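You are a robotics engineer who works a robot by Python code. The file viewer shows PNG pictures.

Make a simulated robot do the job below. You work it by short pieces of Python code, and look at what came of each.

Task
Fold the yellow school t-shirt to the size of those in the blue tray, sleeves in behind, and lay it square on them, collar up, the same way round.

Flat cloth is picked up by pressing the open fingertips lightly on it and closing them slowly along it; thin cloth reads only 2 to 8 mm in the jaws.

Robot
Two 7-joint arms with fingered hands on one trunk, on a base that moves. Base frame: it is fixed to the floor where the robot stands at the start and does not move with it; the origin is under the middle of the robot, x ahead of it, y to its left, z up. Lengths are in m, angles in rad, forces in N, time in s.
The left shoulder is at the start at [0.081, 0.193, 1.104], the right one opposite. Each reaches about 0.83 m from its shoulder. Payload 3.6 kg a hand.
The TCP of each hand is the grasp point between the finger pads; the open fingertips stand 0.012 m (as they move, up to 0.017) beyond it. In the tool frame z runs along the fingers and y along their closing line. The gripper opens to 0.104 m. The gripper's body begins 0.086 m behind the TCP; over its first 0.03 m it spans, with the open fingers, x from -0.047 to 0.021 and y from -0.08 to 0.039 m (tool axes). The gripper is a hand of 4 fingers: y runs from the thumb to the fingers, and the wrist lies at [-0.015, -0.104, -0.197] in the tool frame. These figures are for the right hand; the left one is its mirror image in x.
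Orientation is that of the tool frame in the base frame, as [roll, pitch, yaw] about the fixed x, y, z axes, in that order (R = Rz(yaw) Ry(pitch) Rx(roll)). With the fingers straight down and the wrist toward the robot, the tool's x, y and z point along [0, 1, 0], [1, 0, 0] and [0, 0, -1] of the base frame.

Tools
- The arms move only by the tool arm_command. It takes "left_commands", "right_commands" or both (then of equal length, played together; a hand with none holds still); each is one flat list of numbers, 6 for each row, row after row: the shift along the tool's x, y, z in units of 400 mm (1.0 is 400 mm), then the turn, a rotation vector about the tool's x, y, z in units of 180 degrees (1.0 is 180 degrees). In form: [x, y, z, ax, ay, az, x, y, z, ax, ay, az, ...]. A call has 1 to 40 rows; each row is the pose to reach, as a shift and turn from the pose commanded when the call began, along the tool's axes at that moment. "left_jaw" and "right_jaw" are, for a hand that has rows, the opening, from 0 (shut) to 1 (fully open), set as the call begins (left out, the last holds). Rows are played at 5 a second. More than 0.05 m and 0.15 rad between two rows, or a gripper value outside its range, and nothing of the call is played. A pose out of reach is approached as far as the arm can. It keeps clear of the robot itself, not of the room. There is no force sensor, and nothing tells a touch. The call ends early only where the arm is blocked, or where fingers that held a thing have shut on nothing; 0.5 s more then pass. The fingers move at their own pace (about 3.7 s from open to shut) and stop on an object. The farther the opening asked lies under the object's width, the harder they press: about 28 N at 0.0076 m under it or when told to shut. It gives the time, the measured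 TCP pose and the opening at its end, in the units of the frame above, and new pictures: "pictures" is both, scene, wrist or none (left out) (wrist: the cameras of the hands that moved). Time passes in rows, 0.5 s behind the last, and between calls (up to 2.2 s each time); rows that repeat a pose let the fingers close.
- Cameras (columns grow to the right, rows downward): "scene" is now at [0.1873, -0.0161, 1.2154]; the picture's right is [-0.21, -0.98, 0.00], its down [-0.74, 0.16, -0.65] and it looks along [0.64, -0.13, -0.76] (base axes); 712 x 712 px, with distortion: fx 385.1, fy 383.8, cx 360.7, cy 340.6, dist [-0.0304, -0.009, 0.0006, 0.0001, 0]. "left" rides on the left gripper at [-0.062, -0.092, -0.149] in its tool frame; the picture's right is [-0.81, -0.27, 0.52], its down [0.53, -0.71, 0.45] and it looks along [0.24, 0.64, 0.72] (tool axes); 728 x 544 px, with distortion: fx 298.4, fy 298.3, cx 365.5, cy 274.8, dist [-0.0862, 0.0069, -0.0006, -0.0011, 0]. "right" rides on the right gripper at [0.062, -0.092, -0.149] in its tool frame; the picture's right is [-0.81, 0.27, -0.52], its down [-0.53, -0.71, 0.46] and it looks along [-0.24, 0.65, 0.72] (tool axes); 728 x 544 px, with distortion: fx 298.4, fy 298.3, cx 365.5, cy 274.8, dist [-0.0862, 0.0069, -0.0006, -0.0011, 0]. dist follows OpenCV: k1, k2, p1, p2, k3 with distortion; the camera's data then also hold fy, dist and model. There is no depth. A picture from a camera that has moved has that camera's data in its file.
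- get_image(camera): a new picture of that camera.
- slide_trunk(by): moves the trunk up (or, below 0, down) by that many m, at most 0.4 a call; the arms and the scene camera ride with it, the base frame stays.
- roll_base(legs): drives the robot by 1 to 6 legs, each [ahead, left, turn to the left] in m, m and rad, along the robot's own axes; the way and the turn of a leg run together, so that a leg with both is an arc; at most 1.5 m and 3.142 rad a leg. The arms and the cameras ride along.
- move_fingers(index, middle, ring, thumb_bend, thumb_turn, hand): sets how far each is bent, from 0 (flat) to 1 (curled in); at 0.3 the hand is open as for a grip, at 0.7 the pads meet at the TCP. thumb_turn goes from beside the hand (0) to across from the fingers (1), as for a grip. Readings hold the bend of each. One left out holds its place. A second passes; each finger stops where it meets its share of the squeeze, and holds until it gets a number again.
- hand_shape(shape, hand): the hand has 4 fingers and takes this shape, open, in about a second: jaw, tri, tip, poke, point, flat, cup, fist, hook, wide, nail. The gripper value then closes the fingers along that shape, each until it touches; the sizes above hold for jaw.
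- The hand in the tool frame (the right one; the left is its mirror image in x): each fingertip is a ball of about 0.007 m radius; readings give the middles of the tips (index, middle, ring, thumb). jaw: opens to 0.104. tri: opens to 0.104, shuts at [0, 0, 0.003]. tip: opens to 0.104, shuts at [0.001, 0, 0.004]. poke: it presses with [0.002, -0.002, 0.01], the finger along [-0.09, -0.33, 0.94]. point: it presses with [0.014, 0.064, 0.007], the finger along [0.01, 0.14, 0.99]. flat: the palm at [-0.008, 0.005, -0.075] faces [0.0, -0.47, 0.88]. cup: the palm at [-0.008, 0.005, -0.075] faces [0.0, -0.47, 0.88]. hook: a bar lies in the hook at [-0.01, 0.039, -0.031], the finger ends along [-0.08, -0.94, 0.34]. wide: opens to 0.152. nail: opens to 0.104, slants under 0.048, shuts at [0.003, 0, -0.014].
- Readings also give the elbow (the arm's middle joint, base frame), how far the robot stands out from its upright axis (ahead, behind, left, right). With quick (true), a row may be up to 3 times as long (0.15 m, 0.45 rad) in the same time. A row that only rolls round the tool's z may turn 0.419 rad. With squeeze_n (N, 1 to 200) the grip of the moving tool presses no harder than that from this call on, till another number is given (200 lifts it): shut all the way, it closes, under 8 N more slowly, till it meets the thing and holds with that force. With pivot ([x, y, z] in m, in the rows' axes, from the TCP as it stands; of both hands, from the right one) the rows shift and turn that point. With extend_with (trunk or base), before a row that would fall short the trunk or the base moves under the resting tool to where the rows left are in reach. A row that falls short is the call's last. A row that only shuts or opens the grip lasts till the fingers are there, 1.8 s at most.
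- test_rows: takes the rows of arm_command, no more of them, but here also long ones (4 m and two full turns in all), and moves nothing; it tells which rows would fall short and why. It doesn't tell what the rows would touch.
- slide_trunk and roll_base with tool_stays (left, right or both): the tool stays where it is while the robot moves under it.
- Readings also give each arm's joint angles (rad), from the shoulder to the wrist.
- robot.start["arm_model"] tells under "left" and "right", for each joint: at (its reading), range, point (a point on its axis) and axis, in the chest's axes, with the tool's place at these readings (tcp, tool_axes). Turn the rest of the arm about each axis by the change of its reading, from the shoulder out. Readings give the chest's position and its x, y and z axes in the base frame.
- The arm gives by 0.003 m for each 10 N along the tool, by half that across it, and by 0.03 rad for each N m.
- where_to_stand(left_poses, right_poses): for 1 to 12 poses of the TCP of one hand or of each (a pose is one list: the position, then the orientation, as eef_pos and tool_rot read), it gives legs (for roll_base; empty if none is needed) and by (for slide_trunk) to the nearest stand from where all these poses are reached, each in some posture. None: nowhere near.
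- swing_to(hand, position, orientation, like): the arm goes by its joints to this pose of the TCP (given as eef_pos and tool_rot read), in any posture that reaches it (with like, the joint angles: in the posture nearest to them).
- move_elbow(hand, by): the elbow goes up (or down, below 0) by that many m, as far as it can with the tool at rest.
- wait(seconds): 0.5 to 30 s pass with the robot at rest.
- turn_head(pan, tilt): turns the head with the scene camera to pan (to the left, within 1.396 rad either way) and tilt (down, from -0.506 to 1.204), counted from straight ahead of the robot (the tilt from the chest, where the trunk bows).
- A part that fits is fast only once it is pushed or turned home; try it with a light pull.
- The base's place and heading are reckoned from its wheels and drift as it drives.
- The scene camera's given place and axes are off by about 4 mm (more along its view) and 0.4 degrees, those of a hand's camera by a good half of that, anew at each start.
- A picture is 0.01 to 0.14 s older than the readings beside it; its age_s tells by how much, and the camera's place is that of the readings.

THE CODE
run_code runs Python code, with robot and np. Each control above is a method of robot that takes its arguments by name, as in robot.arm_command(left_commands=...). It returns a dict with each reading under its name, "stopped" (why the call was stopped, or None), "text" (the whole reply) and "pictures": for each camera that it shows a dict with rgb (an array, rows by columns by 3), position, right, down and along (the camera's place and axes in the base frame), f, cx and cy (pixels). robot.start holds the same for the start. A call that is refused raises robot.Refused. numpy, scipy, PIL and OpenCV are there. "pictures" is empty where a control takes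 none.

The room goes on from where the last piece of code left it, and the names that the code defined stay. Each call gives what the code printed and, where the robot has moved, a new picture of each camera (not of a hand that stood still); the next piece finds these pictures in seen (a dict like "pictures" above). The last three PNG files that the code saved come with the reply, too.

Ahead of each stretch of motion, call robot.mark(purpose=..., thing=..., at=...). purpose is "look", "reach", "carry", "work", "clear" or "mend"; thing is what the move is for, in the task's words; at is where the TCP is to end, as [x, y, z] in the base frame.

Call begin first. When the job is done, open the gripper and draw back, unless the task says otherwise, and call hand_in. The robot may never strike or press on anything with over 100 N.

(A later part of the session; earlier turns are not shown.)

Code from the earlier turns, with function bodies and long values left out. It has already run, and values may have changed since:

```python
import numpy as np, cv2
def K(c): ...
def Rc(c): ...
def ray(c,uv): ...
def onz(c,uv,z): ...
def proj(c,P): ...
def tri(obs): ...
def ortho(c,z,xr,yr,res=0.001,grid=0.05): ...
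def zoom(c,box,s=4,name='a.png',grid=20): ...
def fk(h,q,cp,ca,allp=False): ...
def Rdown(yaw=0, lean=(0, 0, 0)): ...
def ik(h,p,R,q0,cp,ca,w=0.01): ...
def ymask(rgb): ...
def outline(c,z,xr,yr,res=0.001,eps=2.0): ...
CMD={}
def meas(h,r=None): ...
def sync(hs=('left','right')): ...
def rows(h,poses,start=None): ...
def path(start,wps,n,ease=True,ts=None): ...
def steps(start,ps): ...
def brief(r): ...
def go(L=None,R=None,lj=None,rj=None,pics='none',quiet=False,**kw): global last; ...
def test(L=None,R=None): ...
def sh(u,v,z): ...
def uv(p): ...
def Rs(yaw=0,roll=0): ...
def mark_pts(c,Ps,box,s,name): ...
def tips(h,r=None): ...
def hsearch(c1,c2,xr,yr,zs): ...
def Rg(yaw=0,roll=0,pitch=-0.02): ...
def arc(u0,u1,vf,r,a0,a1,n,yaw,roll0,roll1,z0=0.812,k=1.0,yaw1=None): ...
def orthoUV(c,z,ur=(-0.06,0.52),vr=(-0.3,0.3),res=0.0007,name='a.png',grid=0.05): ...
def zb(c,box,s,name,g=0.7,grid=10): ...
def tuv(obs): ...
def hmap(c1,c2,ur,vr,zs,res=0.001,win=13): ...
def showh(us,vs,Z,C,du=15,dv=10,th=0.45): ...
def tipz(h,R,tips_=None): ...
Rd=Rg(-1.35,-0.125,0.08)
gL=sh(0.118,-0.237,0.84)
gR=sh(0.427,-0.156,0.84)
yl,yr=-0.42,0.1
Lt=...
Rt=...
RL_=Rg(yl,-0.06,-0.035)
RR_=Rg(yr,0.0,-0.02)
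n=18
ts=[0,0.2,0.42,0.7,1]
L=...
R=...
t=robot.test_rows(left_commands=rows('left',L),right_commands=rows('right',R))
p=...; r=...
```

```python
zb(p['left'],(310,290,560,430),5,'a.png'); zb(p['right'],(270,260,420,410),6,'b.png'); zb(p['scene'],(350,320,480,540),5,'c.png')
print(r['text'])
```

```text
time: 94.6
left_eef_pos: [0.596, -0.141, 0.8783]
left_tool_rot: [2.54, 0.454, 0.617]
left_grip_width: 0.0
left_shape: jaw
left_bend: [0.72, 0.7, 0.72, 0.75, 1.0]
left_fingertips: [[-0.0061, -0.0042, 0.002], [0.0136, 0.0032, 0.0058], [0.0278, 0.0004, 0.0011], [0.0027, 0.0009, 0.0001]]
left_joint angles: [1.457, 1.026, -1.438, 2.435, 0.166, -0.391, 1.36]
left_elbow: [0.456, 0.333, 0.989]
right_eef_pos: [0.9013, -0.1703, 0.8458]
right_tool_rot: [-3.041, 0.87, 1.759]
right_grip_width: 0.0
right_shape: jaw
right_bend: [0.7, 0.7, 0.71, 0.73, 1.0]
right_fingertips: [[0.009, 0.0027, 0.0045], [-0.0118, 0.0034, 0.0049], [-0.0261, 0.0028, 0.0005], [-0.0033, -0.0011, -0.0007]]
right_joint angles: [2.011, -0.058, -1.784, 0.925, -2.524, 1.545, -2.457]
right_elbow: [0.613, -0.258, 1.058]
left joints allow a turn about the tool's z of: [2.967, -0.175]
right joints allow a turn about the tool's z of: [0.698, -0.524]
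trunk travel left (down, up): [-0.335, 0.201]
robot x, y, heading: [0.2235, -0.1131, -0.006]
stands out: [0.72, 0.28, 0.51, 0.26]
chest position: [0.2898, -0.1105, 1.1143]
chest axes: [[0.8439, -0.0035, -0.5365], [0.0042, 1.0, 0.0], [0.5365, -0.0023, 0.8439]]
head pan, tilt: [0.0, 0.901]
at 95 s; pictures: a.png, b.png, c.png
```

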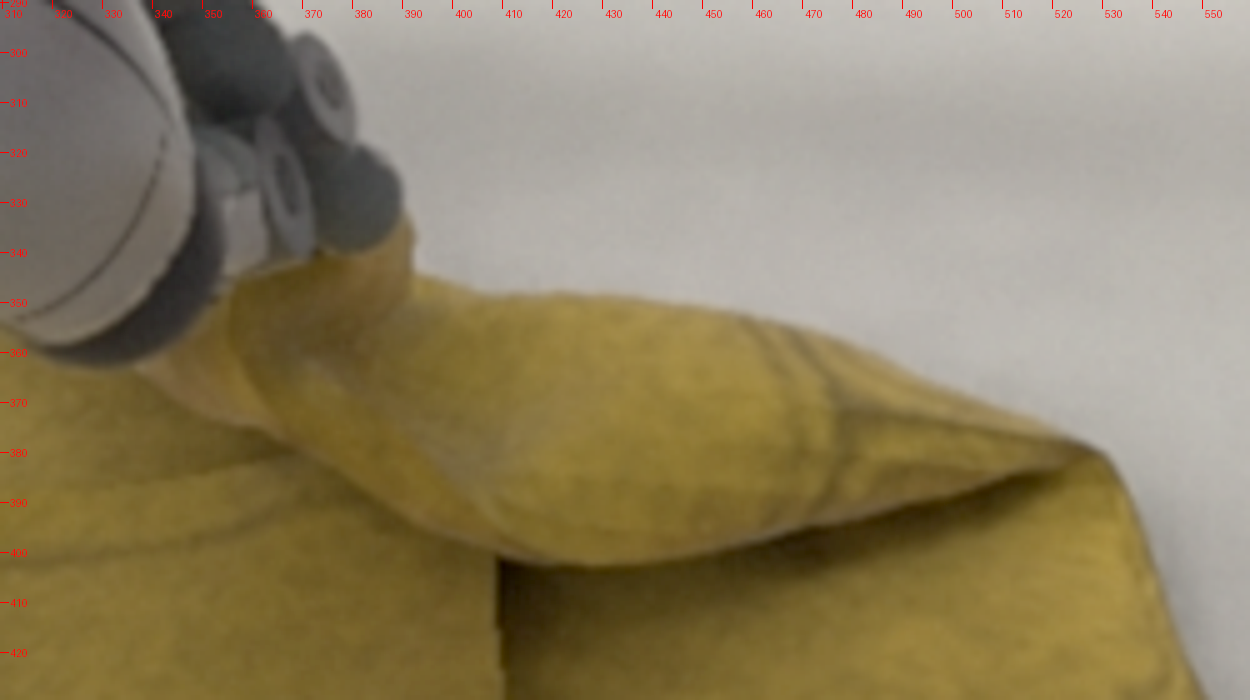

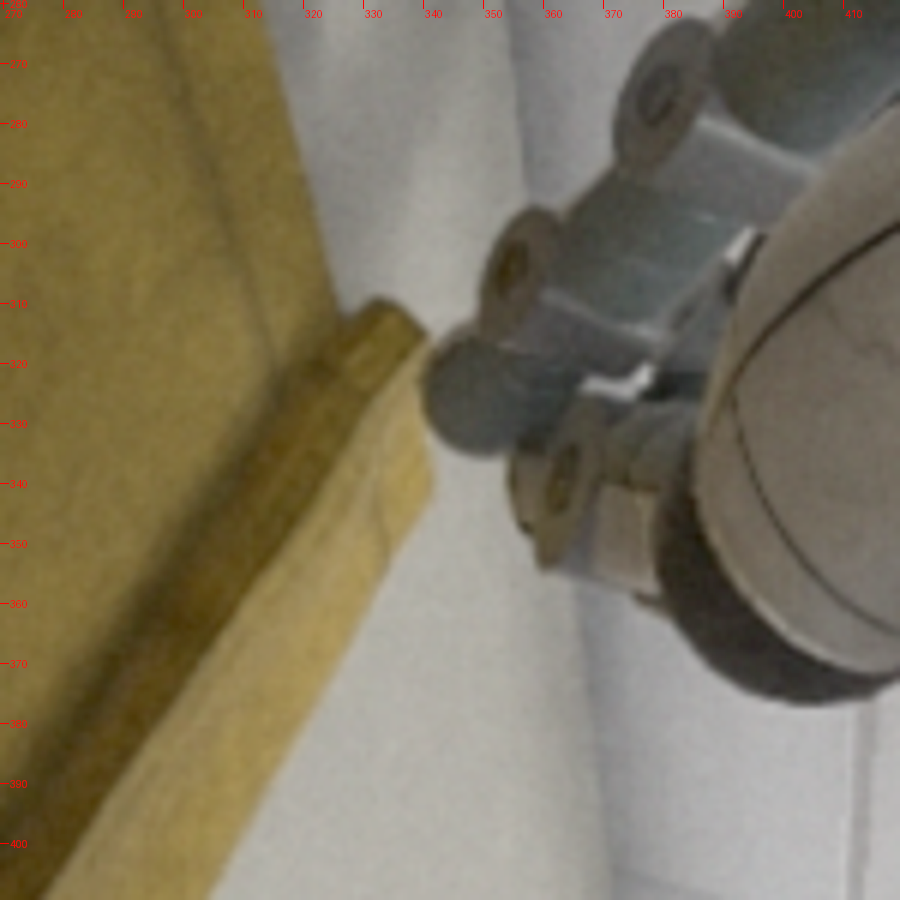

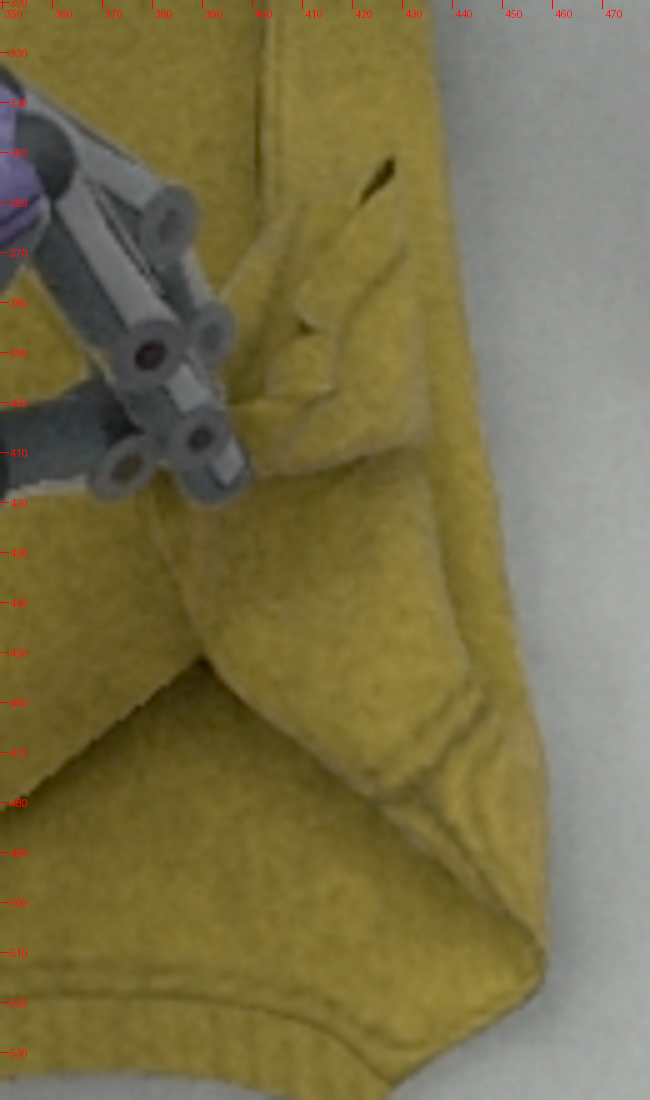

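```python
robot.mark(purpose="mend",thing="grip the slipped right sleeve and hem corner anew",at=[float(x) for x in sh(0.11,-0.02,0.91)])
L=path(CMD['left'],[(sh(0.11,-0.015,0.91),Rg(-0.7,-0.3))],8)
R=path(CMD['right'],[(sh(0.425,-0.10,0.865),Rg(0.1,-0.05))],8)
print(steps(CMD['left'],L),steps(CMD['right'],R))
t=robot.test_rows(left_commands=rows('left',L),right_commands=rows('right',R)); print(t['text'])
if 'every row is in reach' in t['text']:
    r=go(L,R,0.36,0.36,pics='both'); p2=r['pictures']
    orthoUV(p2['scene'],0.807,ur=(-0.05,0.5),vr=(-0.2,0.2)); zb(p2['left'],(330,230,560,460),4,'b.png'); zb(p2['right'],(220,220,450,450),4,'c.png')
```

```text
(np.float64(0.006), 0.072) (np.float64(0.005), 0.134)
left hand would fall short: row 4, 5, 6, 7, 8 (row 4: joint 4 at its end (1 is at the shoulder); short by 0.008 m and 0.087 rad; the last pose is in reach with the trunk moved by 0.1 m; with extend_with the robot looks for a place from which the rows are in reach)
left fingertips at the last pose, as now bent (base frame): [[0.582, -0.124, 0.909], [0.599, -0.115, 0.902], [0.606, -0.1, 0.903], [0.591, -0.119, 0.909]]
right fingertips at the last pose, as now bent (base frame): [[0.909, -0.186, 0.861], [0.912, -0.207, 0.861], [0.913, -0.221, 0.867], [0.906, -0.198, 0.866]]
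at 95 s; pictures: scene
```

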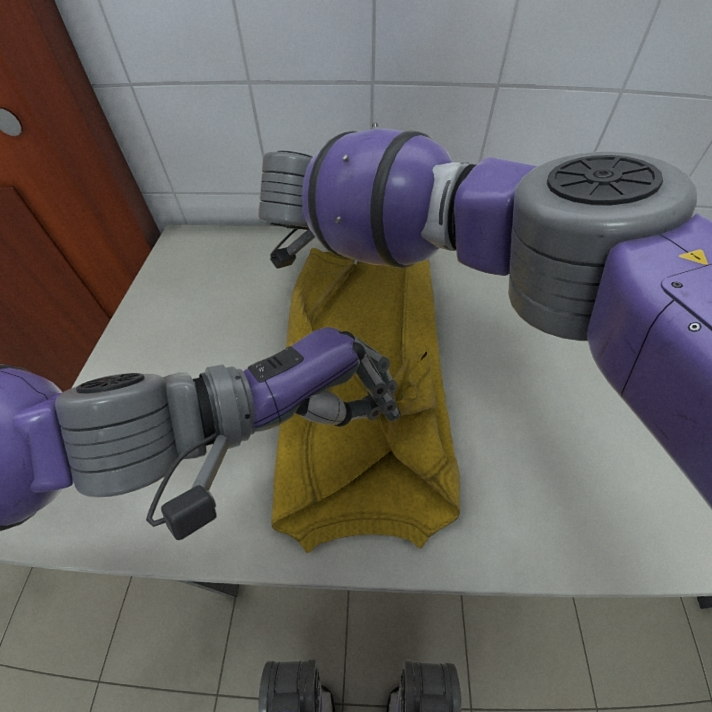

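```python
L=path(CMD['left'],[(sh(0.135,-0.025,0.905),Rg(-1.0,-0.35))],8)
t=robot.test_rows(left_commands=rows('left',L),right_commands=rows('right',R)); print(t['text'])
if 'every row is in reach' in t['text']:
    r=go(L,R,0.36,0.36,pics='both'); p2=r['pictures']
    orthoUV(p2['scene'],0.807,ur=(-0.05,0.5),vr=(-0.2,0.2)); zb(p2['left'],(330,230,560,460),4,'b.png'); zb(p2['right'],(220,220,450,450),4,'c.png')
```

```text
every row is in reach
left fingertips at the last pose, as now bent (base frame): [[0.607, -0.131, 0.903], [0.627, -0.128, 0.898], [0.637, -0.115, 0.899], [0.617, -0.129, 0.905]]
right fingertips at the last pose, as now bent (base frame): [[0.909, -0.187, 0.861], [0.912, -0.207, 0.861], [0.913, -0.221, 0.867], [0.906, -0.198, 0.866]]
t 97.3 stopped None
left [ 0.614  -0.1301  0.9048] err [-0.0007  0.0002 -0.0002] rerr [-0.001  0.001 -0.001] w 0.0359 q [2.129, 0.918, -1.766, 2.426, 0.801, -0.595, 0.986]
    tips [[-0.0061, 0.0265, 0.0043], [0.011, 0.0264, 0.0045], [0.0265, 0.0265, 0.0002], [-0.0001, -0.0267, 0.0034]]
right [ 0.9073 -0.1951  0.8654] err [0.0002 0.0002 0.0004] rerr [ 0.003 -0.     0.001] w 0.0377 q [1.986, 0.464, -1.463, 1.351, -2.218, 1.136, -2.307]
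    tips [[0.0059, 0.0263, 0.0035], [-0.0121, 0.0262, 0.0039], [-0.0279, 0.0261, 0.0002], [-0.0004, -0.026, 0.0029]]
chest [0.2898, -0.1104, 1.1138]
at 97 s; pictures: scene, right, left, a.png, b.png, c.png
```

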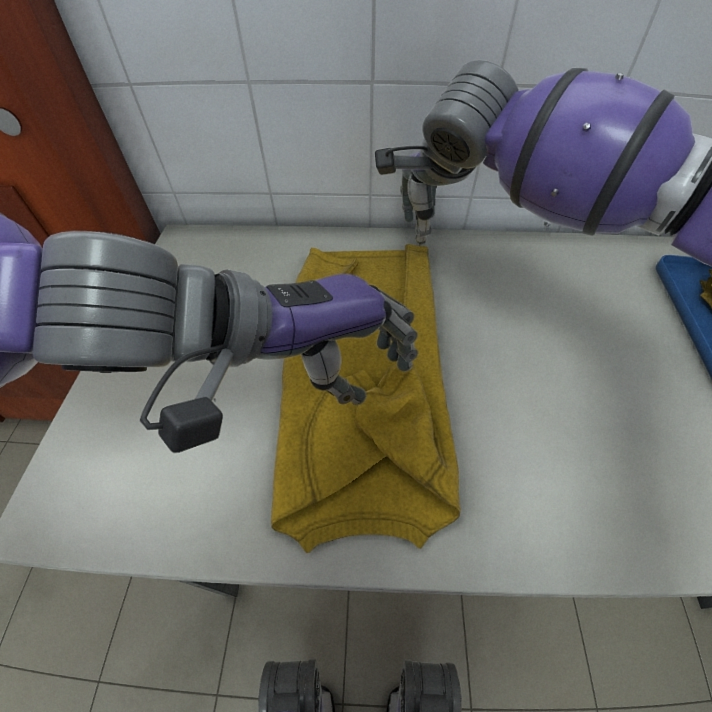

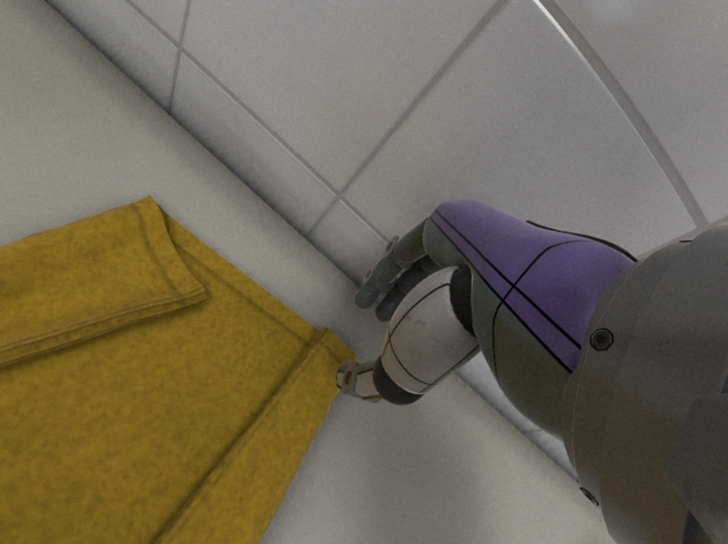

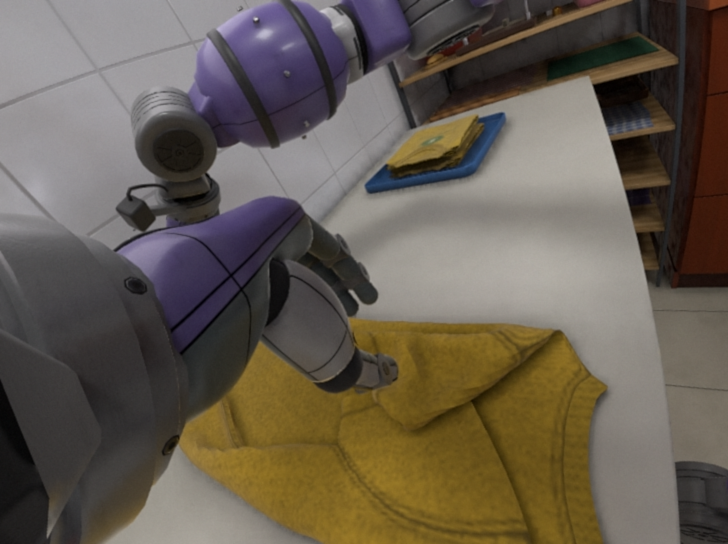

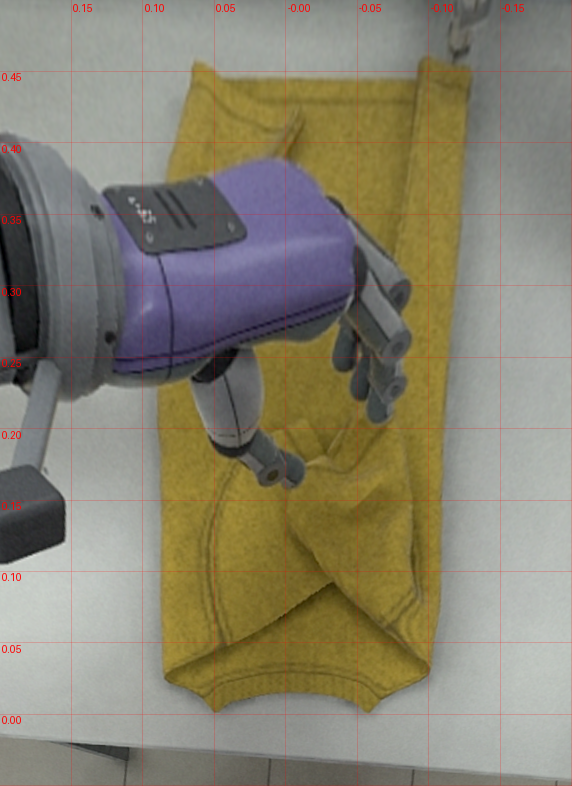

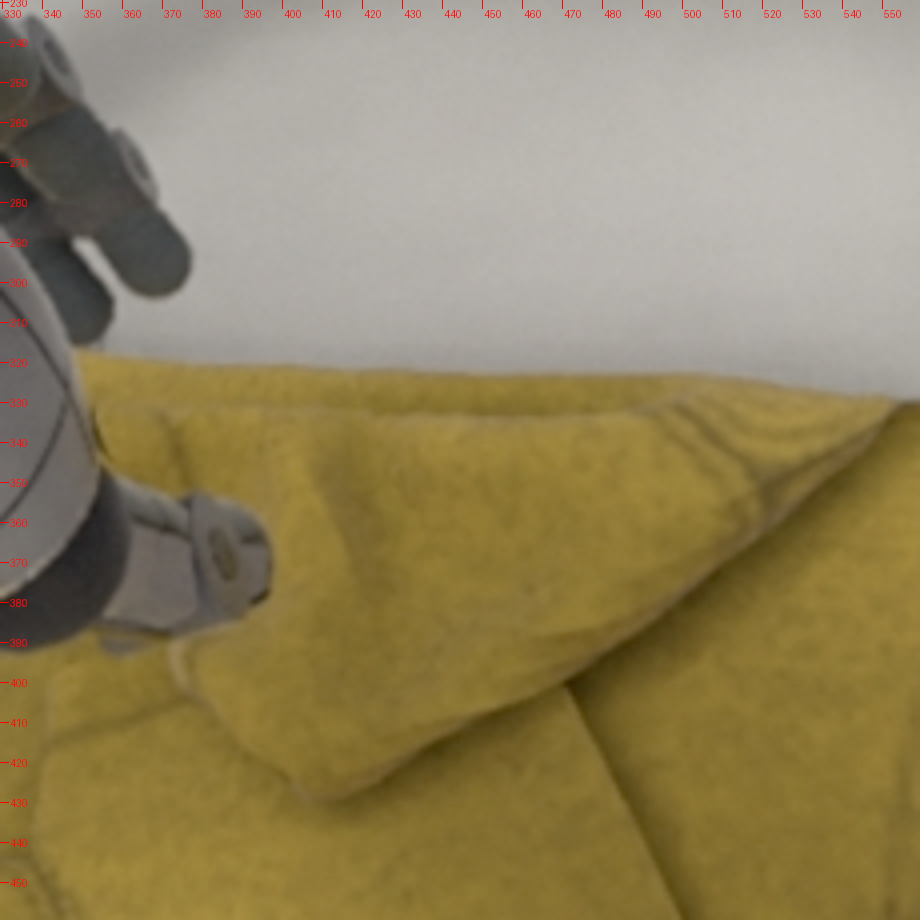

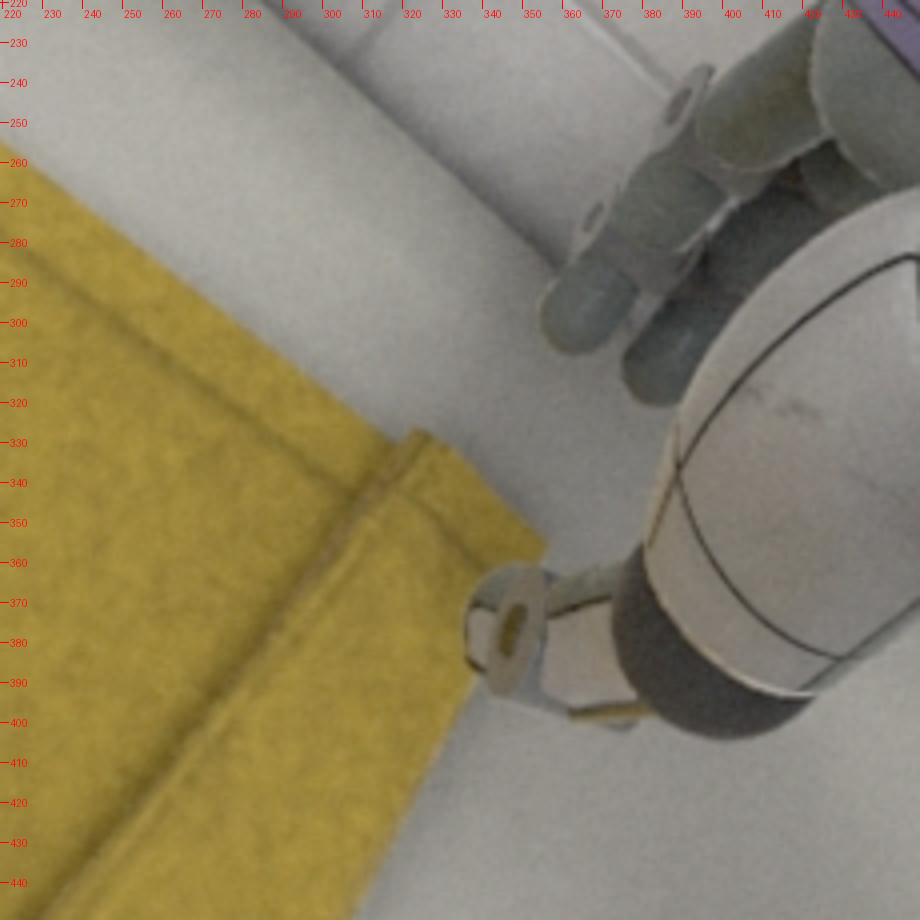

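```python
sG,lG,rG=p2['scene'],p2['left'],p2['right']
zb(sG,(330,350,470,530),6,'a.png'); zb(sG,(380,225,450,285),10,'b.png')
print('hem corner',tuv([(sG,(407,244)),(rG,(324,327))]),'hem fold',tuv([(sG,(428,247)),(rG,(356,357))]))
print('hem corner 2',tuv([(p['right'],(333,309)),(rG,(324,327))]))
showh(*hmap(sG,lG,(0.04,0.22),(-0.13,0.04),np.arange(0.795,0.86,0.001),win=9),du=10,dv=10,th=0.5)
```

```text
hem corner (array([ 0.4381, -0.0904,  0.8229]), [0.0027, 0.0027]) hem fold (array([ 0.4391, -0.1264,  0.8147]), [0.0022, 0.0022])
hem corner 2 (array([ 0.4447, -0.0905,  0.8114]), [0.0001, 0.0001])
        35   25   15    5   -5  -15  -25  -35  -45  -55  -65  -75  -85  -95 -105 -115 -125
  215    .    .    .   19   16    .    .    .    .    .    .   25   19   21   20    .    9
  205    .    .   18   19   18    .    .    .    .    .    .    3   27    6    .    .   14
  195   54    8   28   23   25    .    .    .    .    .    .    .    .   55   17   -2   15
  185   54    .    .   26   27   26    .    .    .    .    .   -4    .    .    .   -4   15
  175   53    .    .    .   25   28   28    .    .   33    .   -3    .    .   -2   -4    5
  165    .   35    .    .    .    .   28    .    .   37   43   41   41   -4    0   -1    8
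  155   26    .    .    .   45   36    .    .   19    .   36   41    .    .    0    1   20
  145   31    .    .    .   36   35    .    .   29   38   38    .   35    .    0    2   17
  135   30    .   27    .   40   39    .    .   31   38   39   32   32    .    1    2   -1
  125   33    .   30   29   29   36    .   34   28    .    .   33   33    .    0    5    3
  115    .    .    .   32   34   34    .    .    .    .   37   34   32   40    0    0    6
  105    .    .    .   37   37   36   35    .    .    .   41   35   34   37    1   48   11
   95    .    .    .    .   37   37   37    .    .    .    .   37   37   37    .    .   16
   85    .    .    .    .   13   14   14   37   34    .    .   37   38   39    .   43    6
   75    .    .    .   13   14   14   13   40   40    .   30   30   30    .   21    .    7
   65    .   10   11   12   12   12    7   43   44   39    .   29   29    .   20   42    8
   55   11   10   10   11   14    .   53   48   45   40    .    .    .   20    .    .   10
   45   10    8   11    .    .    .    .   54   52   46   43   39    .    .    .   12    4
at 97 s; pictures: a.png, b.png
```

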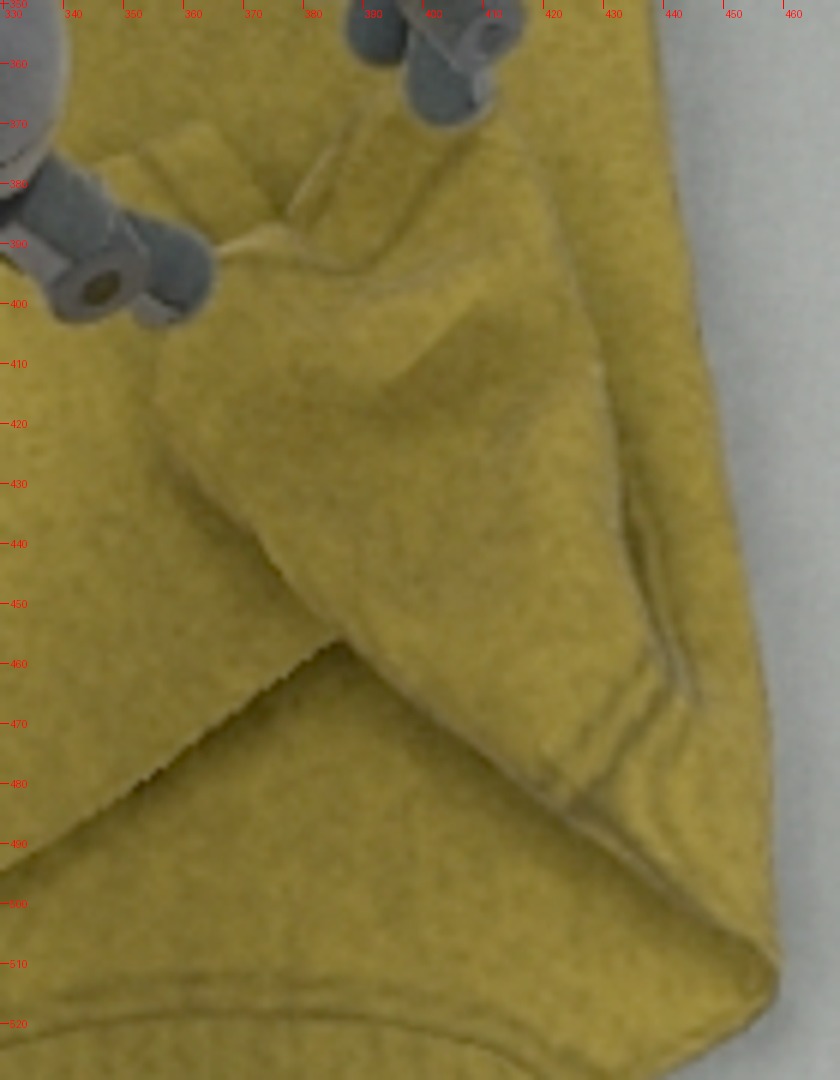

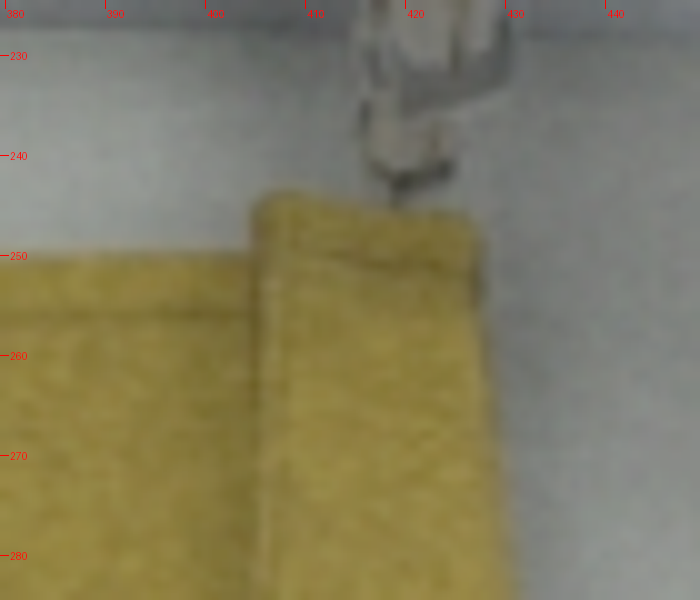

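```python
RL_=Rg(-1.2,-0.12,0.04); RR_=Rg(0.1,0.0,-0.02); print(tipz('left',RL_))
gL=sh(0.128,-0.012,0.830); gR=sh(0.434,-0.103,0.819)
robot.mark(purpose="mend",thing="grip the right sleeve tip and hem corner anew",at=[float(x) for x in gL])
L=path(CMD['left'],[(gL+[0,0,0.03],RL_),(gL,RL_)],8)
R=path(CMD['right'],[(gR+[0,0,0.02],RR_),(gR,RR_)],8)
Lt=[(sh(0.12,0.065,0.84),Rg(-1.25,-0.45,0.04))]; Rt=[(sh(0.43,-0.03,0.83),Rg(0.1,-0.2))]
t=robot.test_rows(left_commands=rows('left',L+Lt),right_commands=rows('right',R+Rt)); print(t['text'])
if 'every row is in reach' in t['text']:
    r=go(L,R,pics='both'); p=r['pictures']
    zb(p['left'],(300,250,530,480),4,'b.png'); zb(p['right'],(250,250,430,430),5,'c.png')
```

```text
[[ 0.0038 -0.0272 -0.0021]
 [ 0.0197 -0.021  -0.0031]
 [ 0.0343 -0.0151  0.0006]
 [-0.0098  0.0245 -0.0053]]
every row is in reach
left fingertips at the last pose, as now bent (base frame): [[0.599, -0.066, 0.847], [0.615, -0.061, 0.845], [0.63, -0.054, 0.846], [0.587, -0.019, 0.827]]
right fingertips at the last pose, as now bent (base frame): [[0.935, -0.116, 0.825], [0.937, -0.134, 0.829], [0.939, -0.149, 0.836], [0.884, -0.129, 0.828]]
t 99.5 stopped None
left [ 0.6072 -0.1171  0.8301] err [-0.0001  0.0005  0.0001] rerr [-0.004  0.    -0.002] w 0.0359 q [2.192, 0.757, -1.963, 2.3, 0.965, -0.627, 0.661]
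    tips [[-0.0061, 0.0265, 0.0043], [0.011, 0.0264, 0.0045], [0.0265, 0.0265, 0.0002], [-0.0001, -0.0267, 0.0034]]
right [ 0.9162 -0.1977  0.8193] err [-0.      0.0003  0.0003] rerr [ 0.002 -0.    -0.   ] w 0.0377 q [1.894, 0.452, -1.452, 1.267, -2.25, 1.014, -2.325]
    tips [[0.0059, 0.0263, 0.0035], [-0.0121, 0.0262, 0.0039], [-0.0279, 0.0261, 0.0002], [-0.0004, -0.026, 0.0029]]
chest [0.2898, -0.1104, 1.1143]
at 99 s; pictures: scene, right, left, b.png, c.png
```

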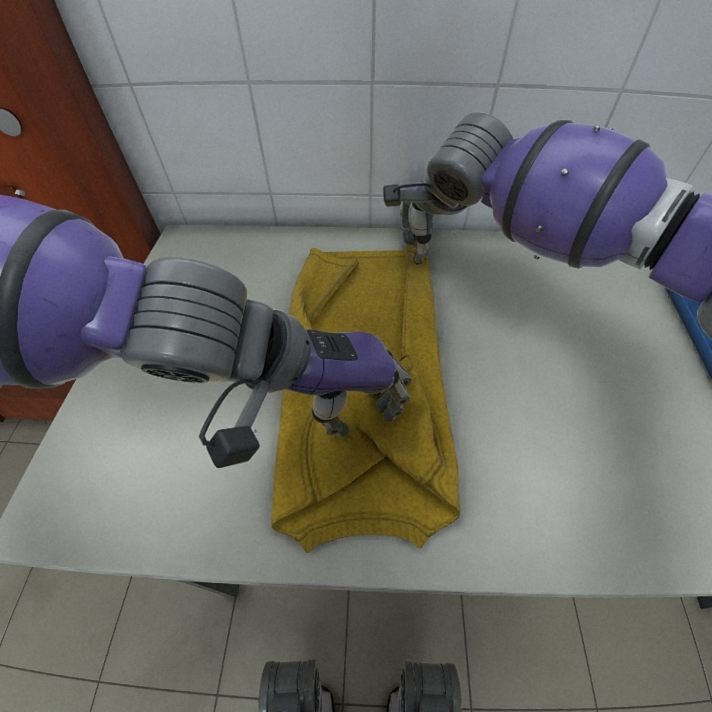

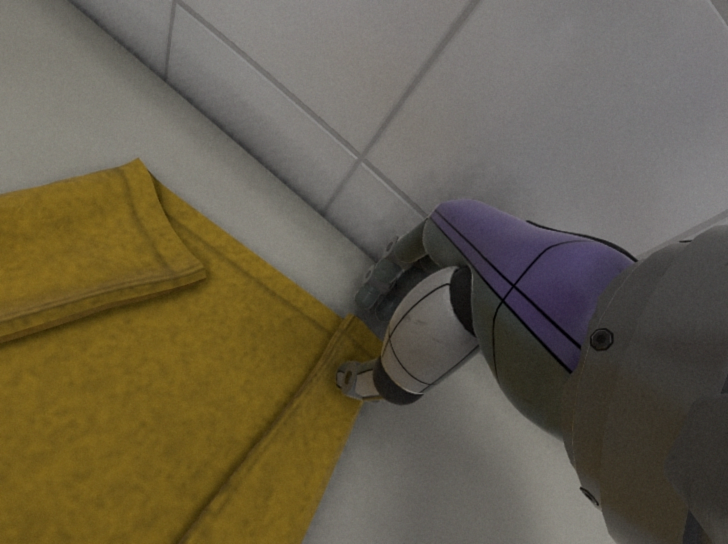

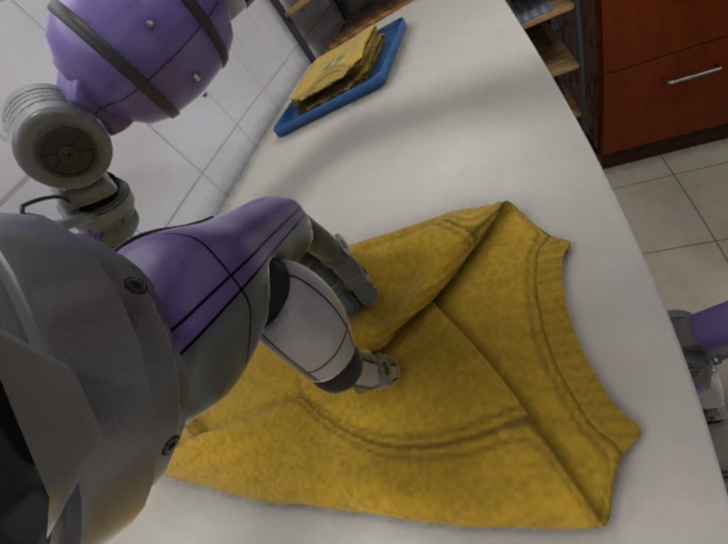

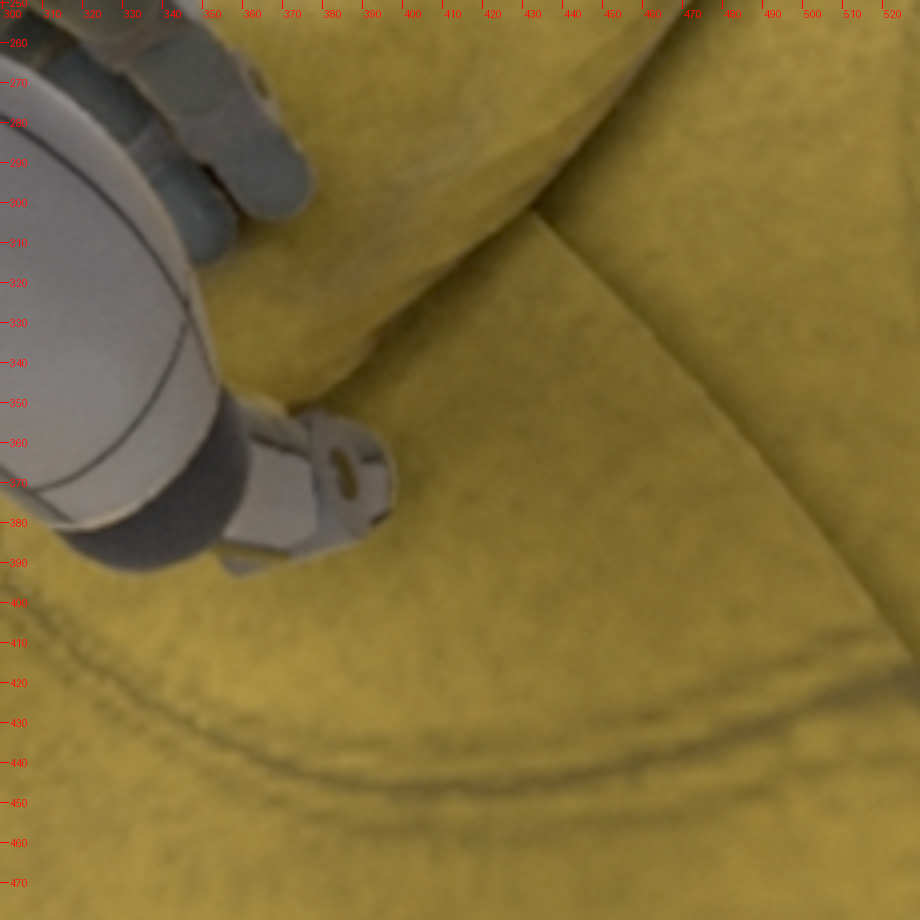

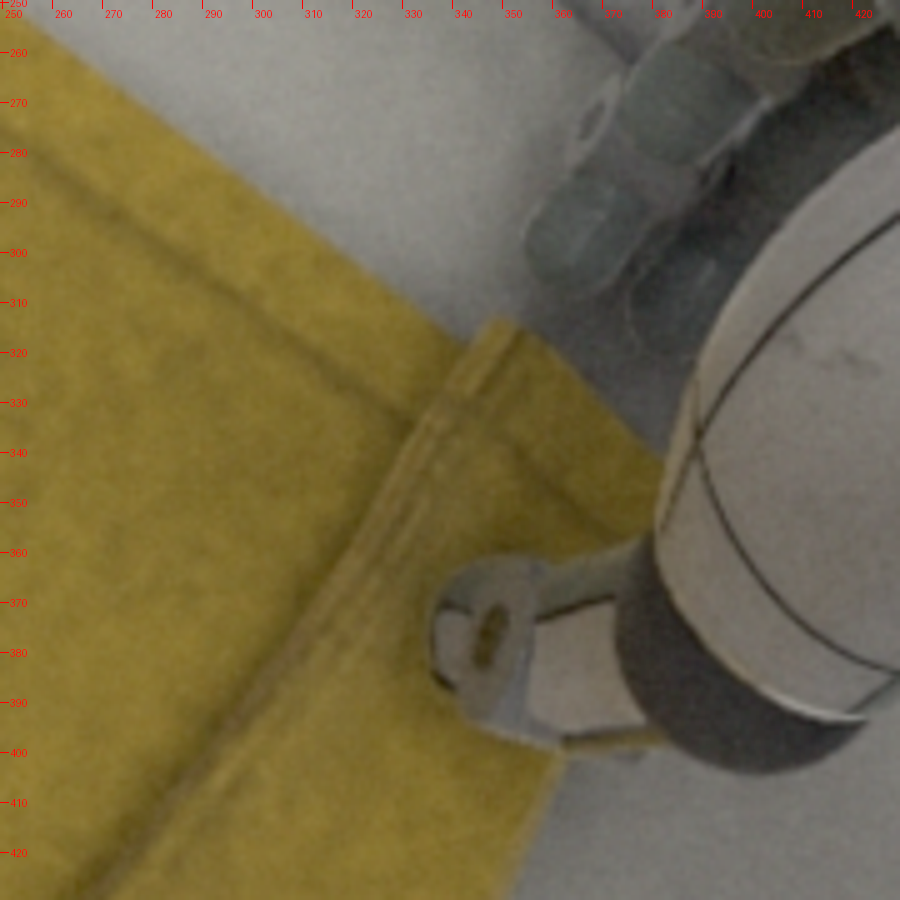

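```python
robot.mark(purpose="work",thing="fold the right side and sleeve farther in",at=[float(x) for x in sh(0.128,-0.005,0.845)])
L=[(sh(0.129,-0.012-0.008*min(1,(i+1)/6),0.829),RL_) for i in range(9)]
R=[(sh(0.434-0.013*min(1,(i+1)/6),-0.103,0.8185),RR_) for i in range(9)]
L+=path(L[-1],[(sh(0.128,-0.005,0.846),RL_)],4); R+=path(R[-1],[(sh(0.424,-0.09,0.832),RR_)],4)
r=go(L,R,0,0,pics='both',squeeze_n=10); p=r['pictures']
zb(p['left'],(300,250,530,480),4,'b.png'); zb(p['right'],(250,250,430,430),5,'c.png')
```

```text
t 102.5 stopped None
left [ 0.607  -0.1105  0.846 ] err [-0.      0.0001  0.    ] rerr [-0.005 -0.    -0.001] w 0.0 q [2.258, 0.782, -1.981, 2.323, 1.03, -0.614, 0.637]
    tips [[-0.0066, 0.0019, 0.0043], [0.0105, 0.0039, 0.0046], [0.0269, 0.0005, -0.0003], [0.0015, -0.0051, 0.0028]]
right [ 0.9058 -0.1848  0.833 ] err [0.     0.0006 0.001 ] rerr [ 0.003 -0.    -0.   ] w 0.0 q [1.911, 0.454, -1.45, 1.332, -2.26, 1.065, -2.276]
    tips [[0.0057, -0.0001, 0.0033], [-0.0125, 0.0023, 0.0049], [-0.0276, -0.0012, 0.0005], [-0.0016, -0.0053, 0.0038]]
chest [0.2897, -0.1104, 1.1149]
at 102 s; pictures: scene, right, left, b.png, c.png
```

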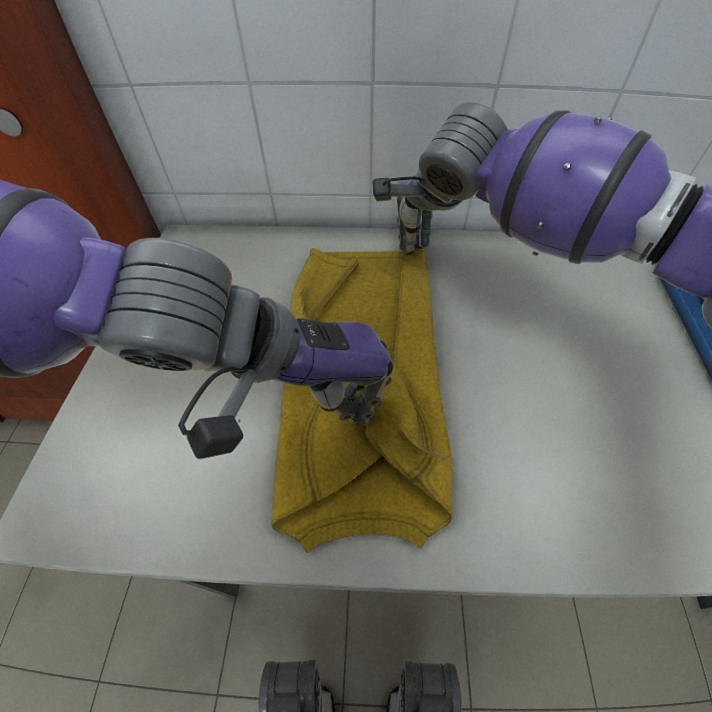

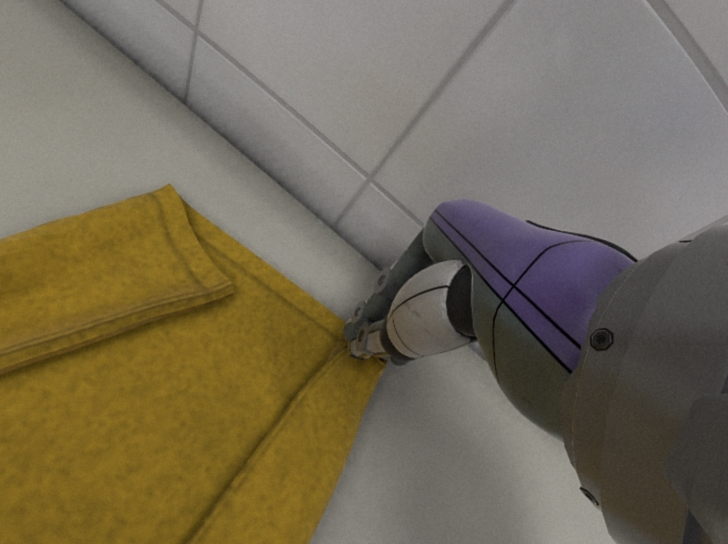

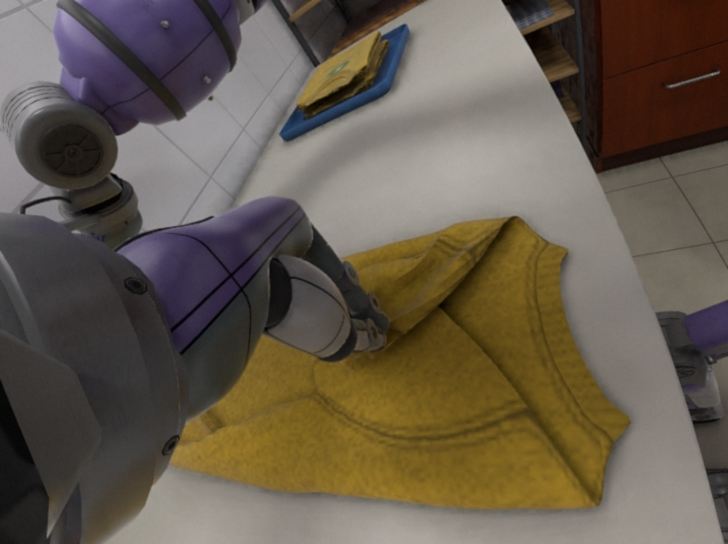

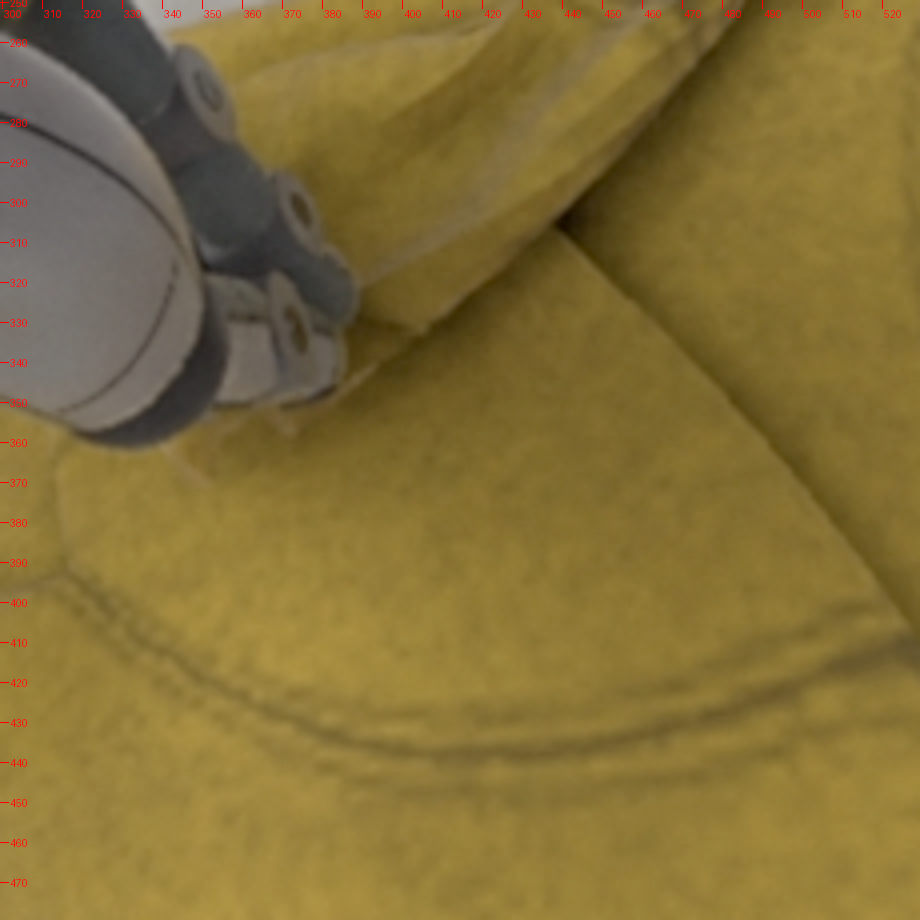

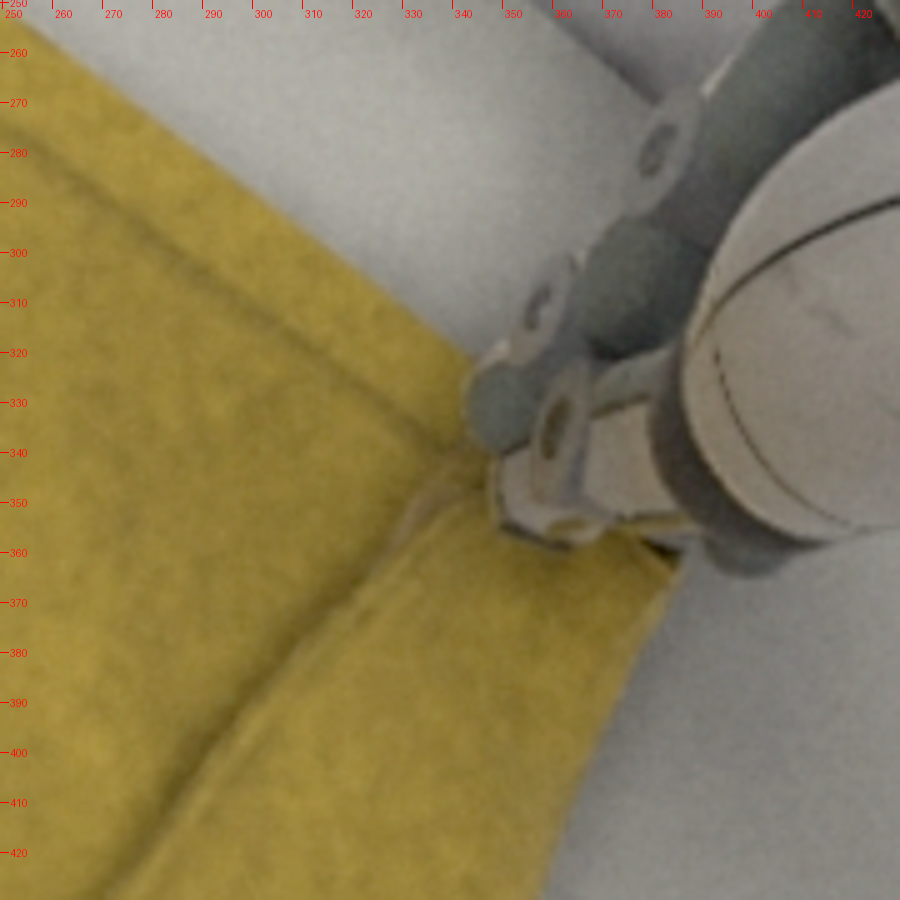

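```python
robot.mark(purpose="work",thing="fold the right side and sleeve farther in",at=[float(x) for x in sh(0.10,0.024,0.84)])
L=path(CMD['left'],[(sh(0.10,0.024,0.841),Rg(-1.4,-0.3,0.04))],9)
R=path(CMD['right'],[(sh(0.428,-0.032,0.828),Rg(0.1,-0.1))],9)
t=robot.test_rows(left_commands=rows('left',L),right_commands=rows('right',R)); print(t['text'])
if 'every row is in reach' in t['text']:
    r=go(L,R,pics='both'); p=r['pictures']
    orthoUV(p['scene'],0.809,ur=(-0.05,0.5),vr=(-0.2,0.2),res=0.0005)
```

```text
every row is in reach
left fingertips at the last pose, as now bent (base frame): [[0.572, -0.086, 0.838], [0.589, -0.085, 0.837], [0.604, -0.077, 0.84], [0.578, -0.078, 0.837]]
right fingertips at the last pose, as now bent (base frame): [[0.907, -0.121, 0.825], [0.911, -0.139, 0.825], [0.91, -0.155, 0.831], [0.903, -0.13, 0.825]]
t 105.3 stopped None
left [ 0.5775 -0.0826  0.8411] err [-0.0005 -0.      0.0001] rerr [-0.    -0.001  0.002] w 0.0 q [2.332, 0.967, -2.204, 2.368, 1.243, -0.262, 0.126]
    tips [[-0.0066, 0.0019, 0.0043], [0.0105, 0.0039, 0.0046], [0.0269, 0.0005, -0.0003], [0.0015, -0.0051, 0.0028]]
right [ 0.9075 -0.1274  0.8286] err [-0.0003 -0.0001  0.0006] rerr [ 0.002 -0.005 -0.   ] w 0.0 q [1.939, 0.251, -1.504, 1.204, -2.334, 1.152, -2.222]
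    tips [[0.0057, -0.0001, 0.0033], [-0.0108, 0.0018, 0.0044], [-0.0276, -0.0012, 0.0005], [-0.0026, -0.0054, 0.0039]]
chest [0.2897, -0.1105, 1.1149]
at 105 s; pictures: scene, right, left, a.png
```

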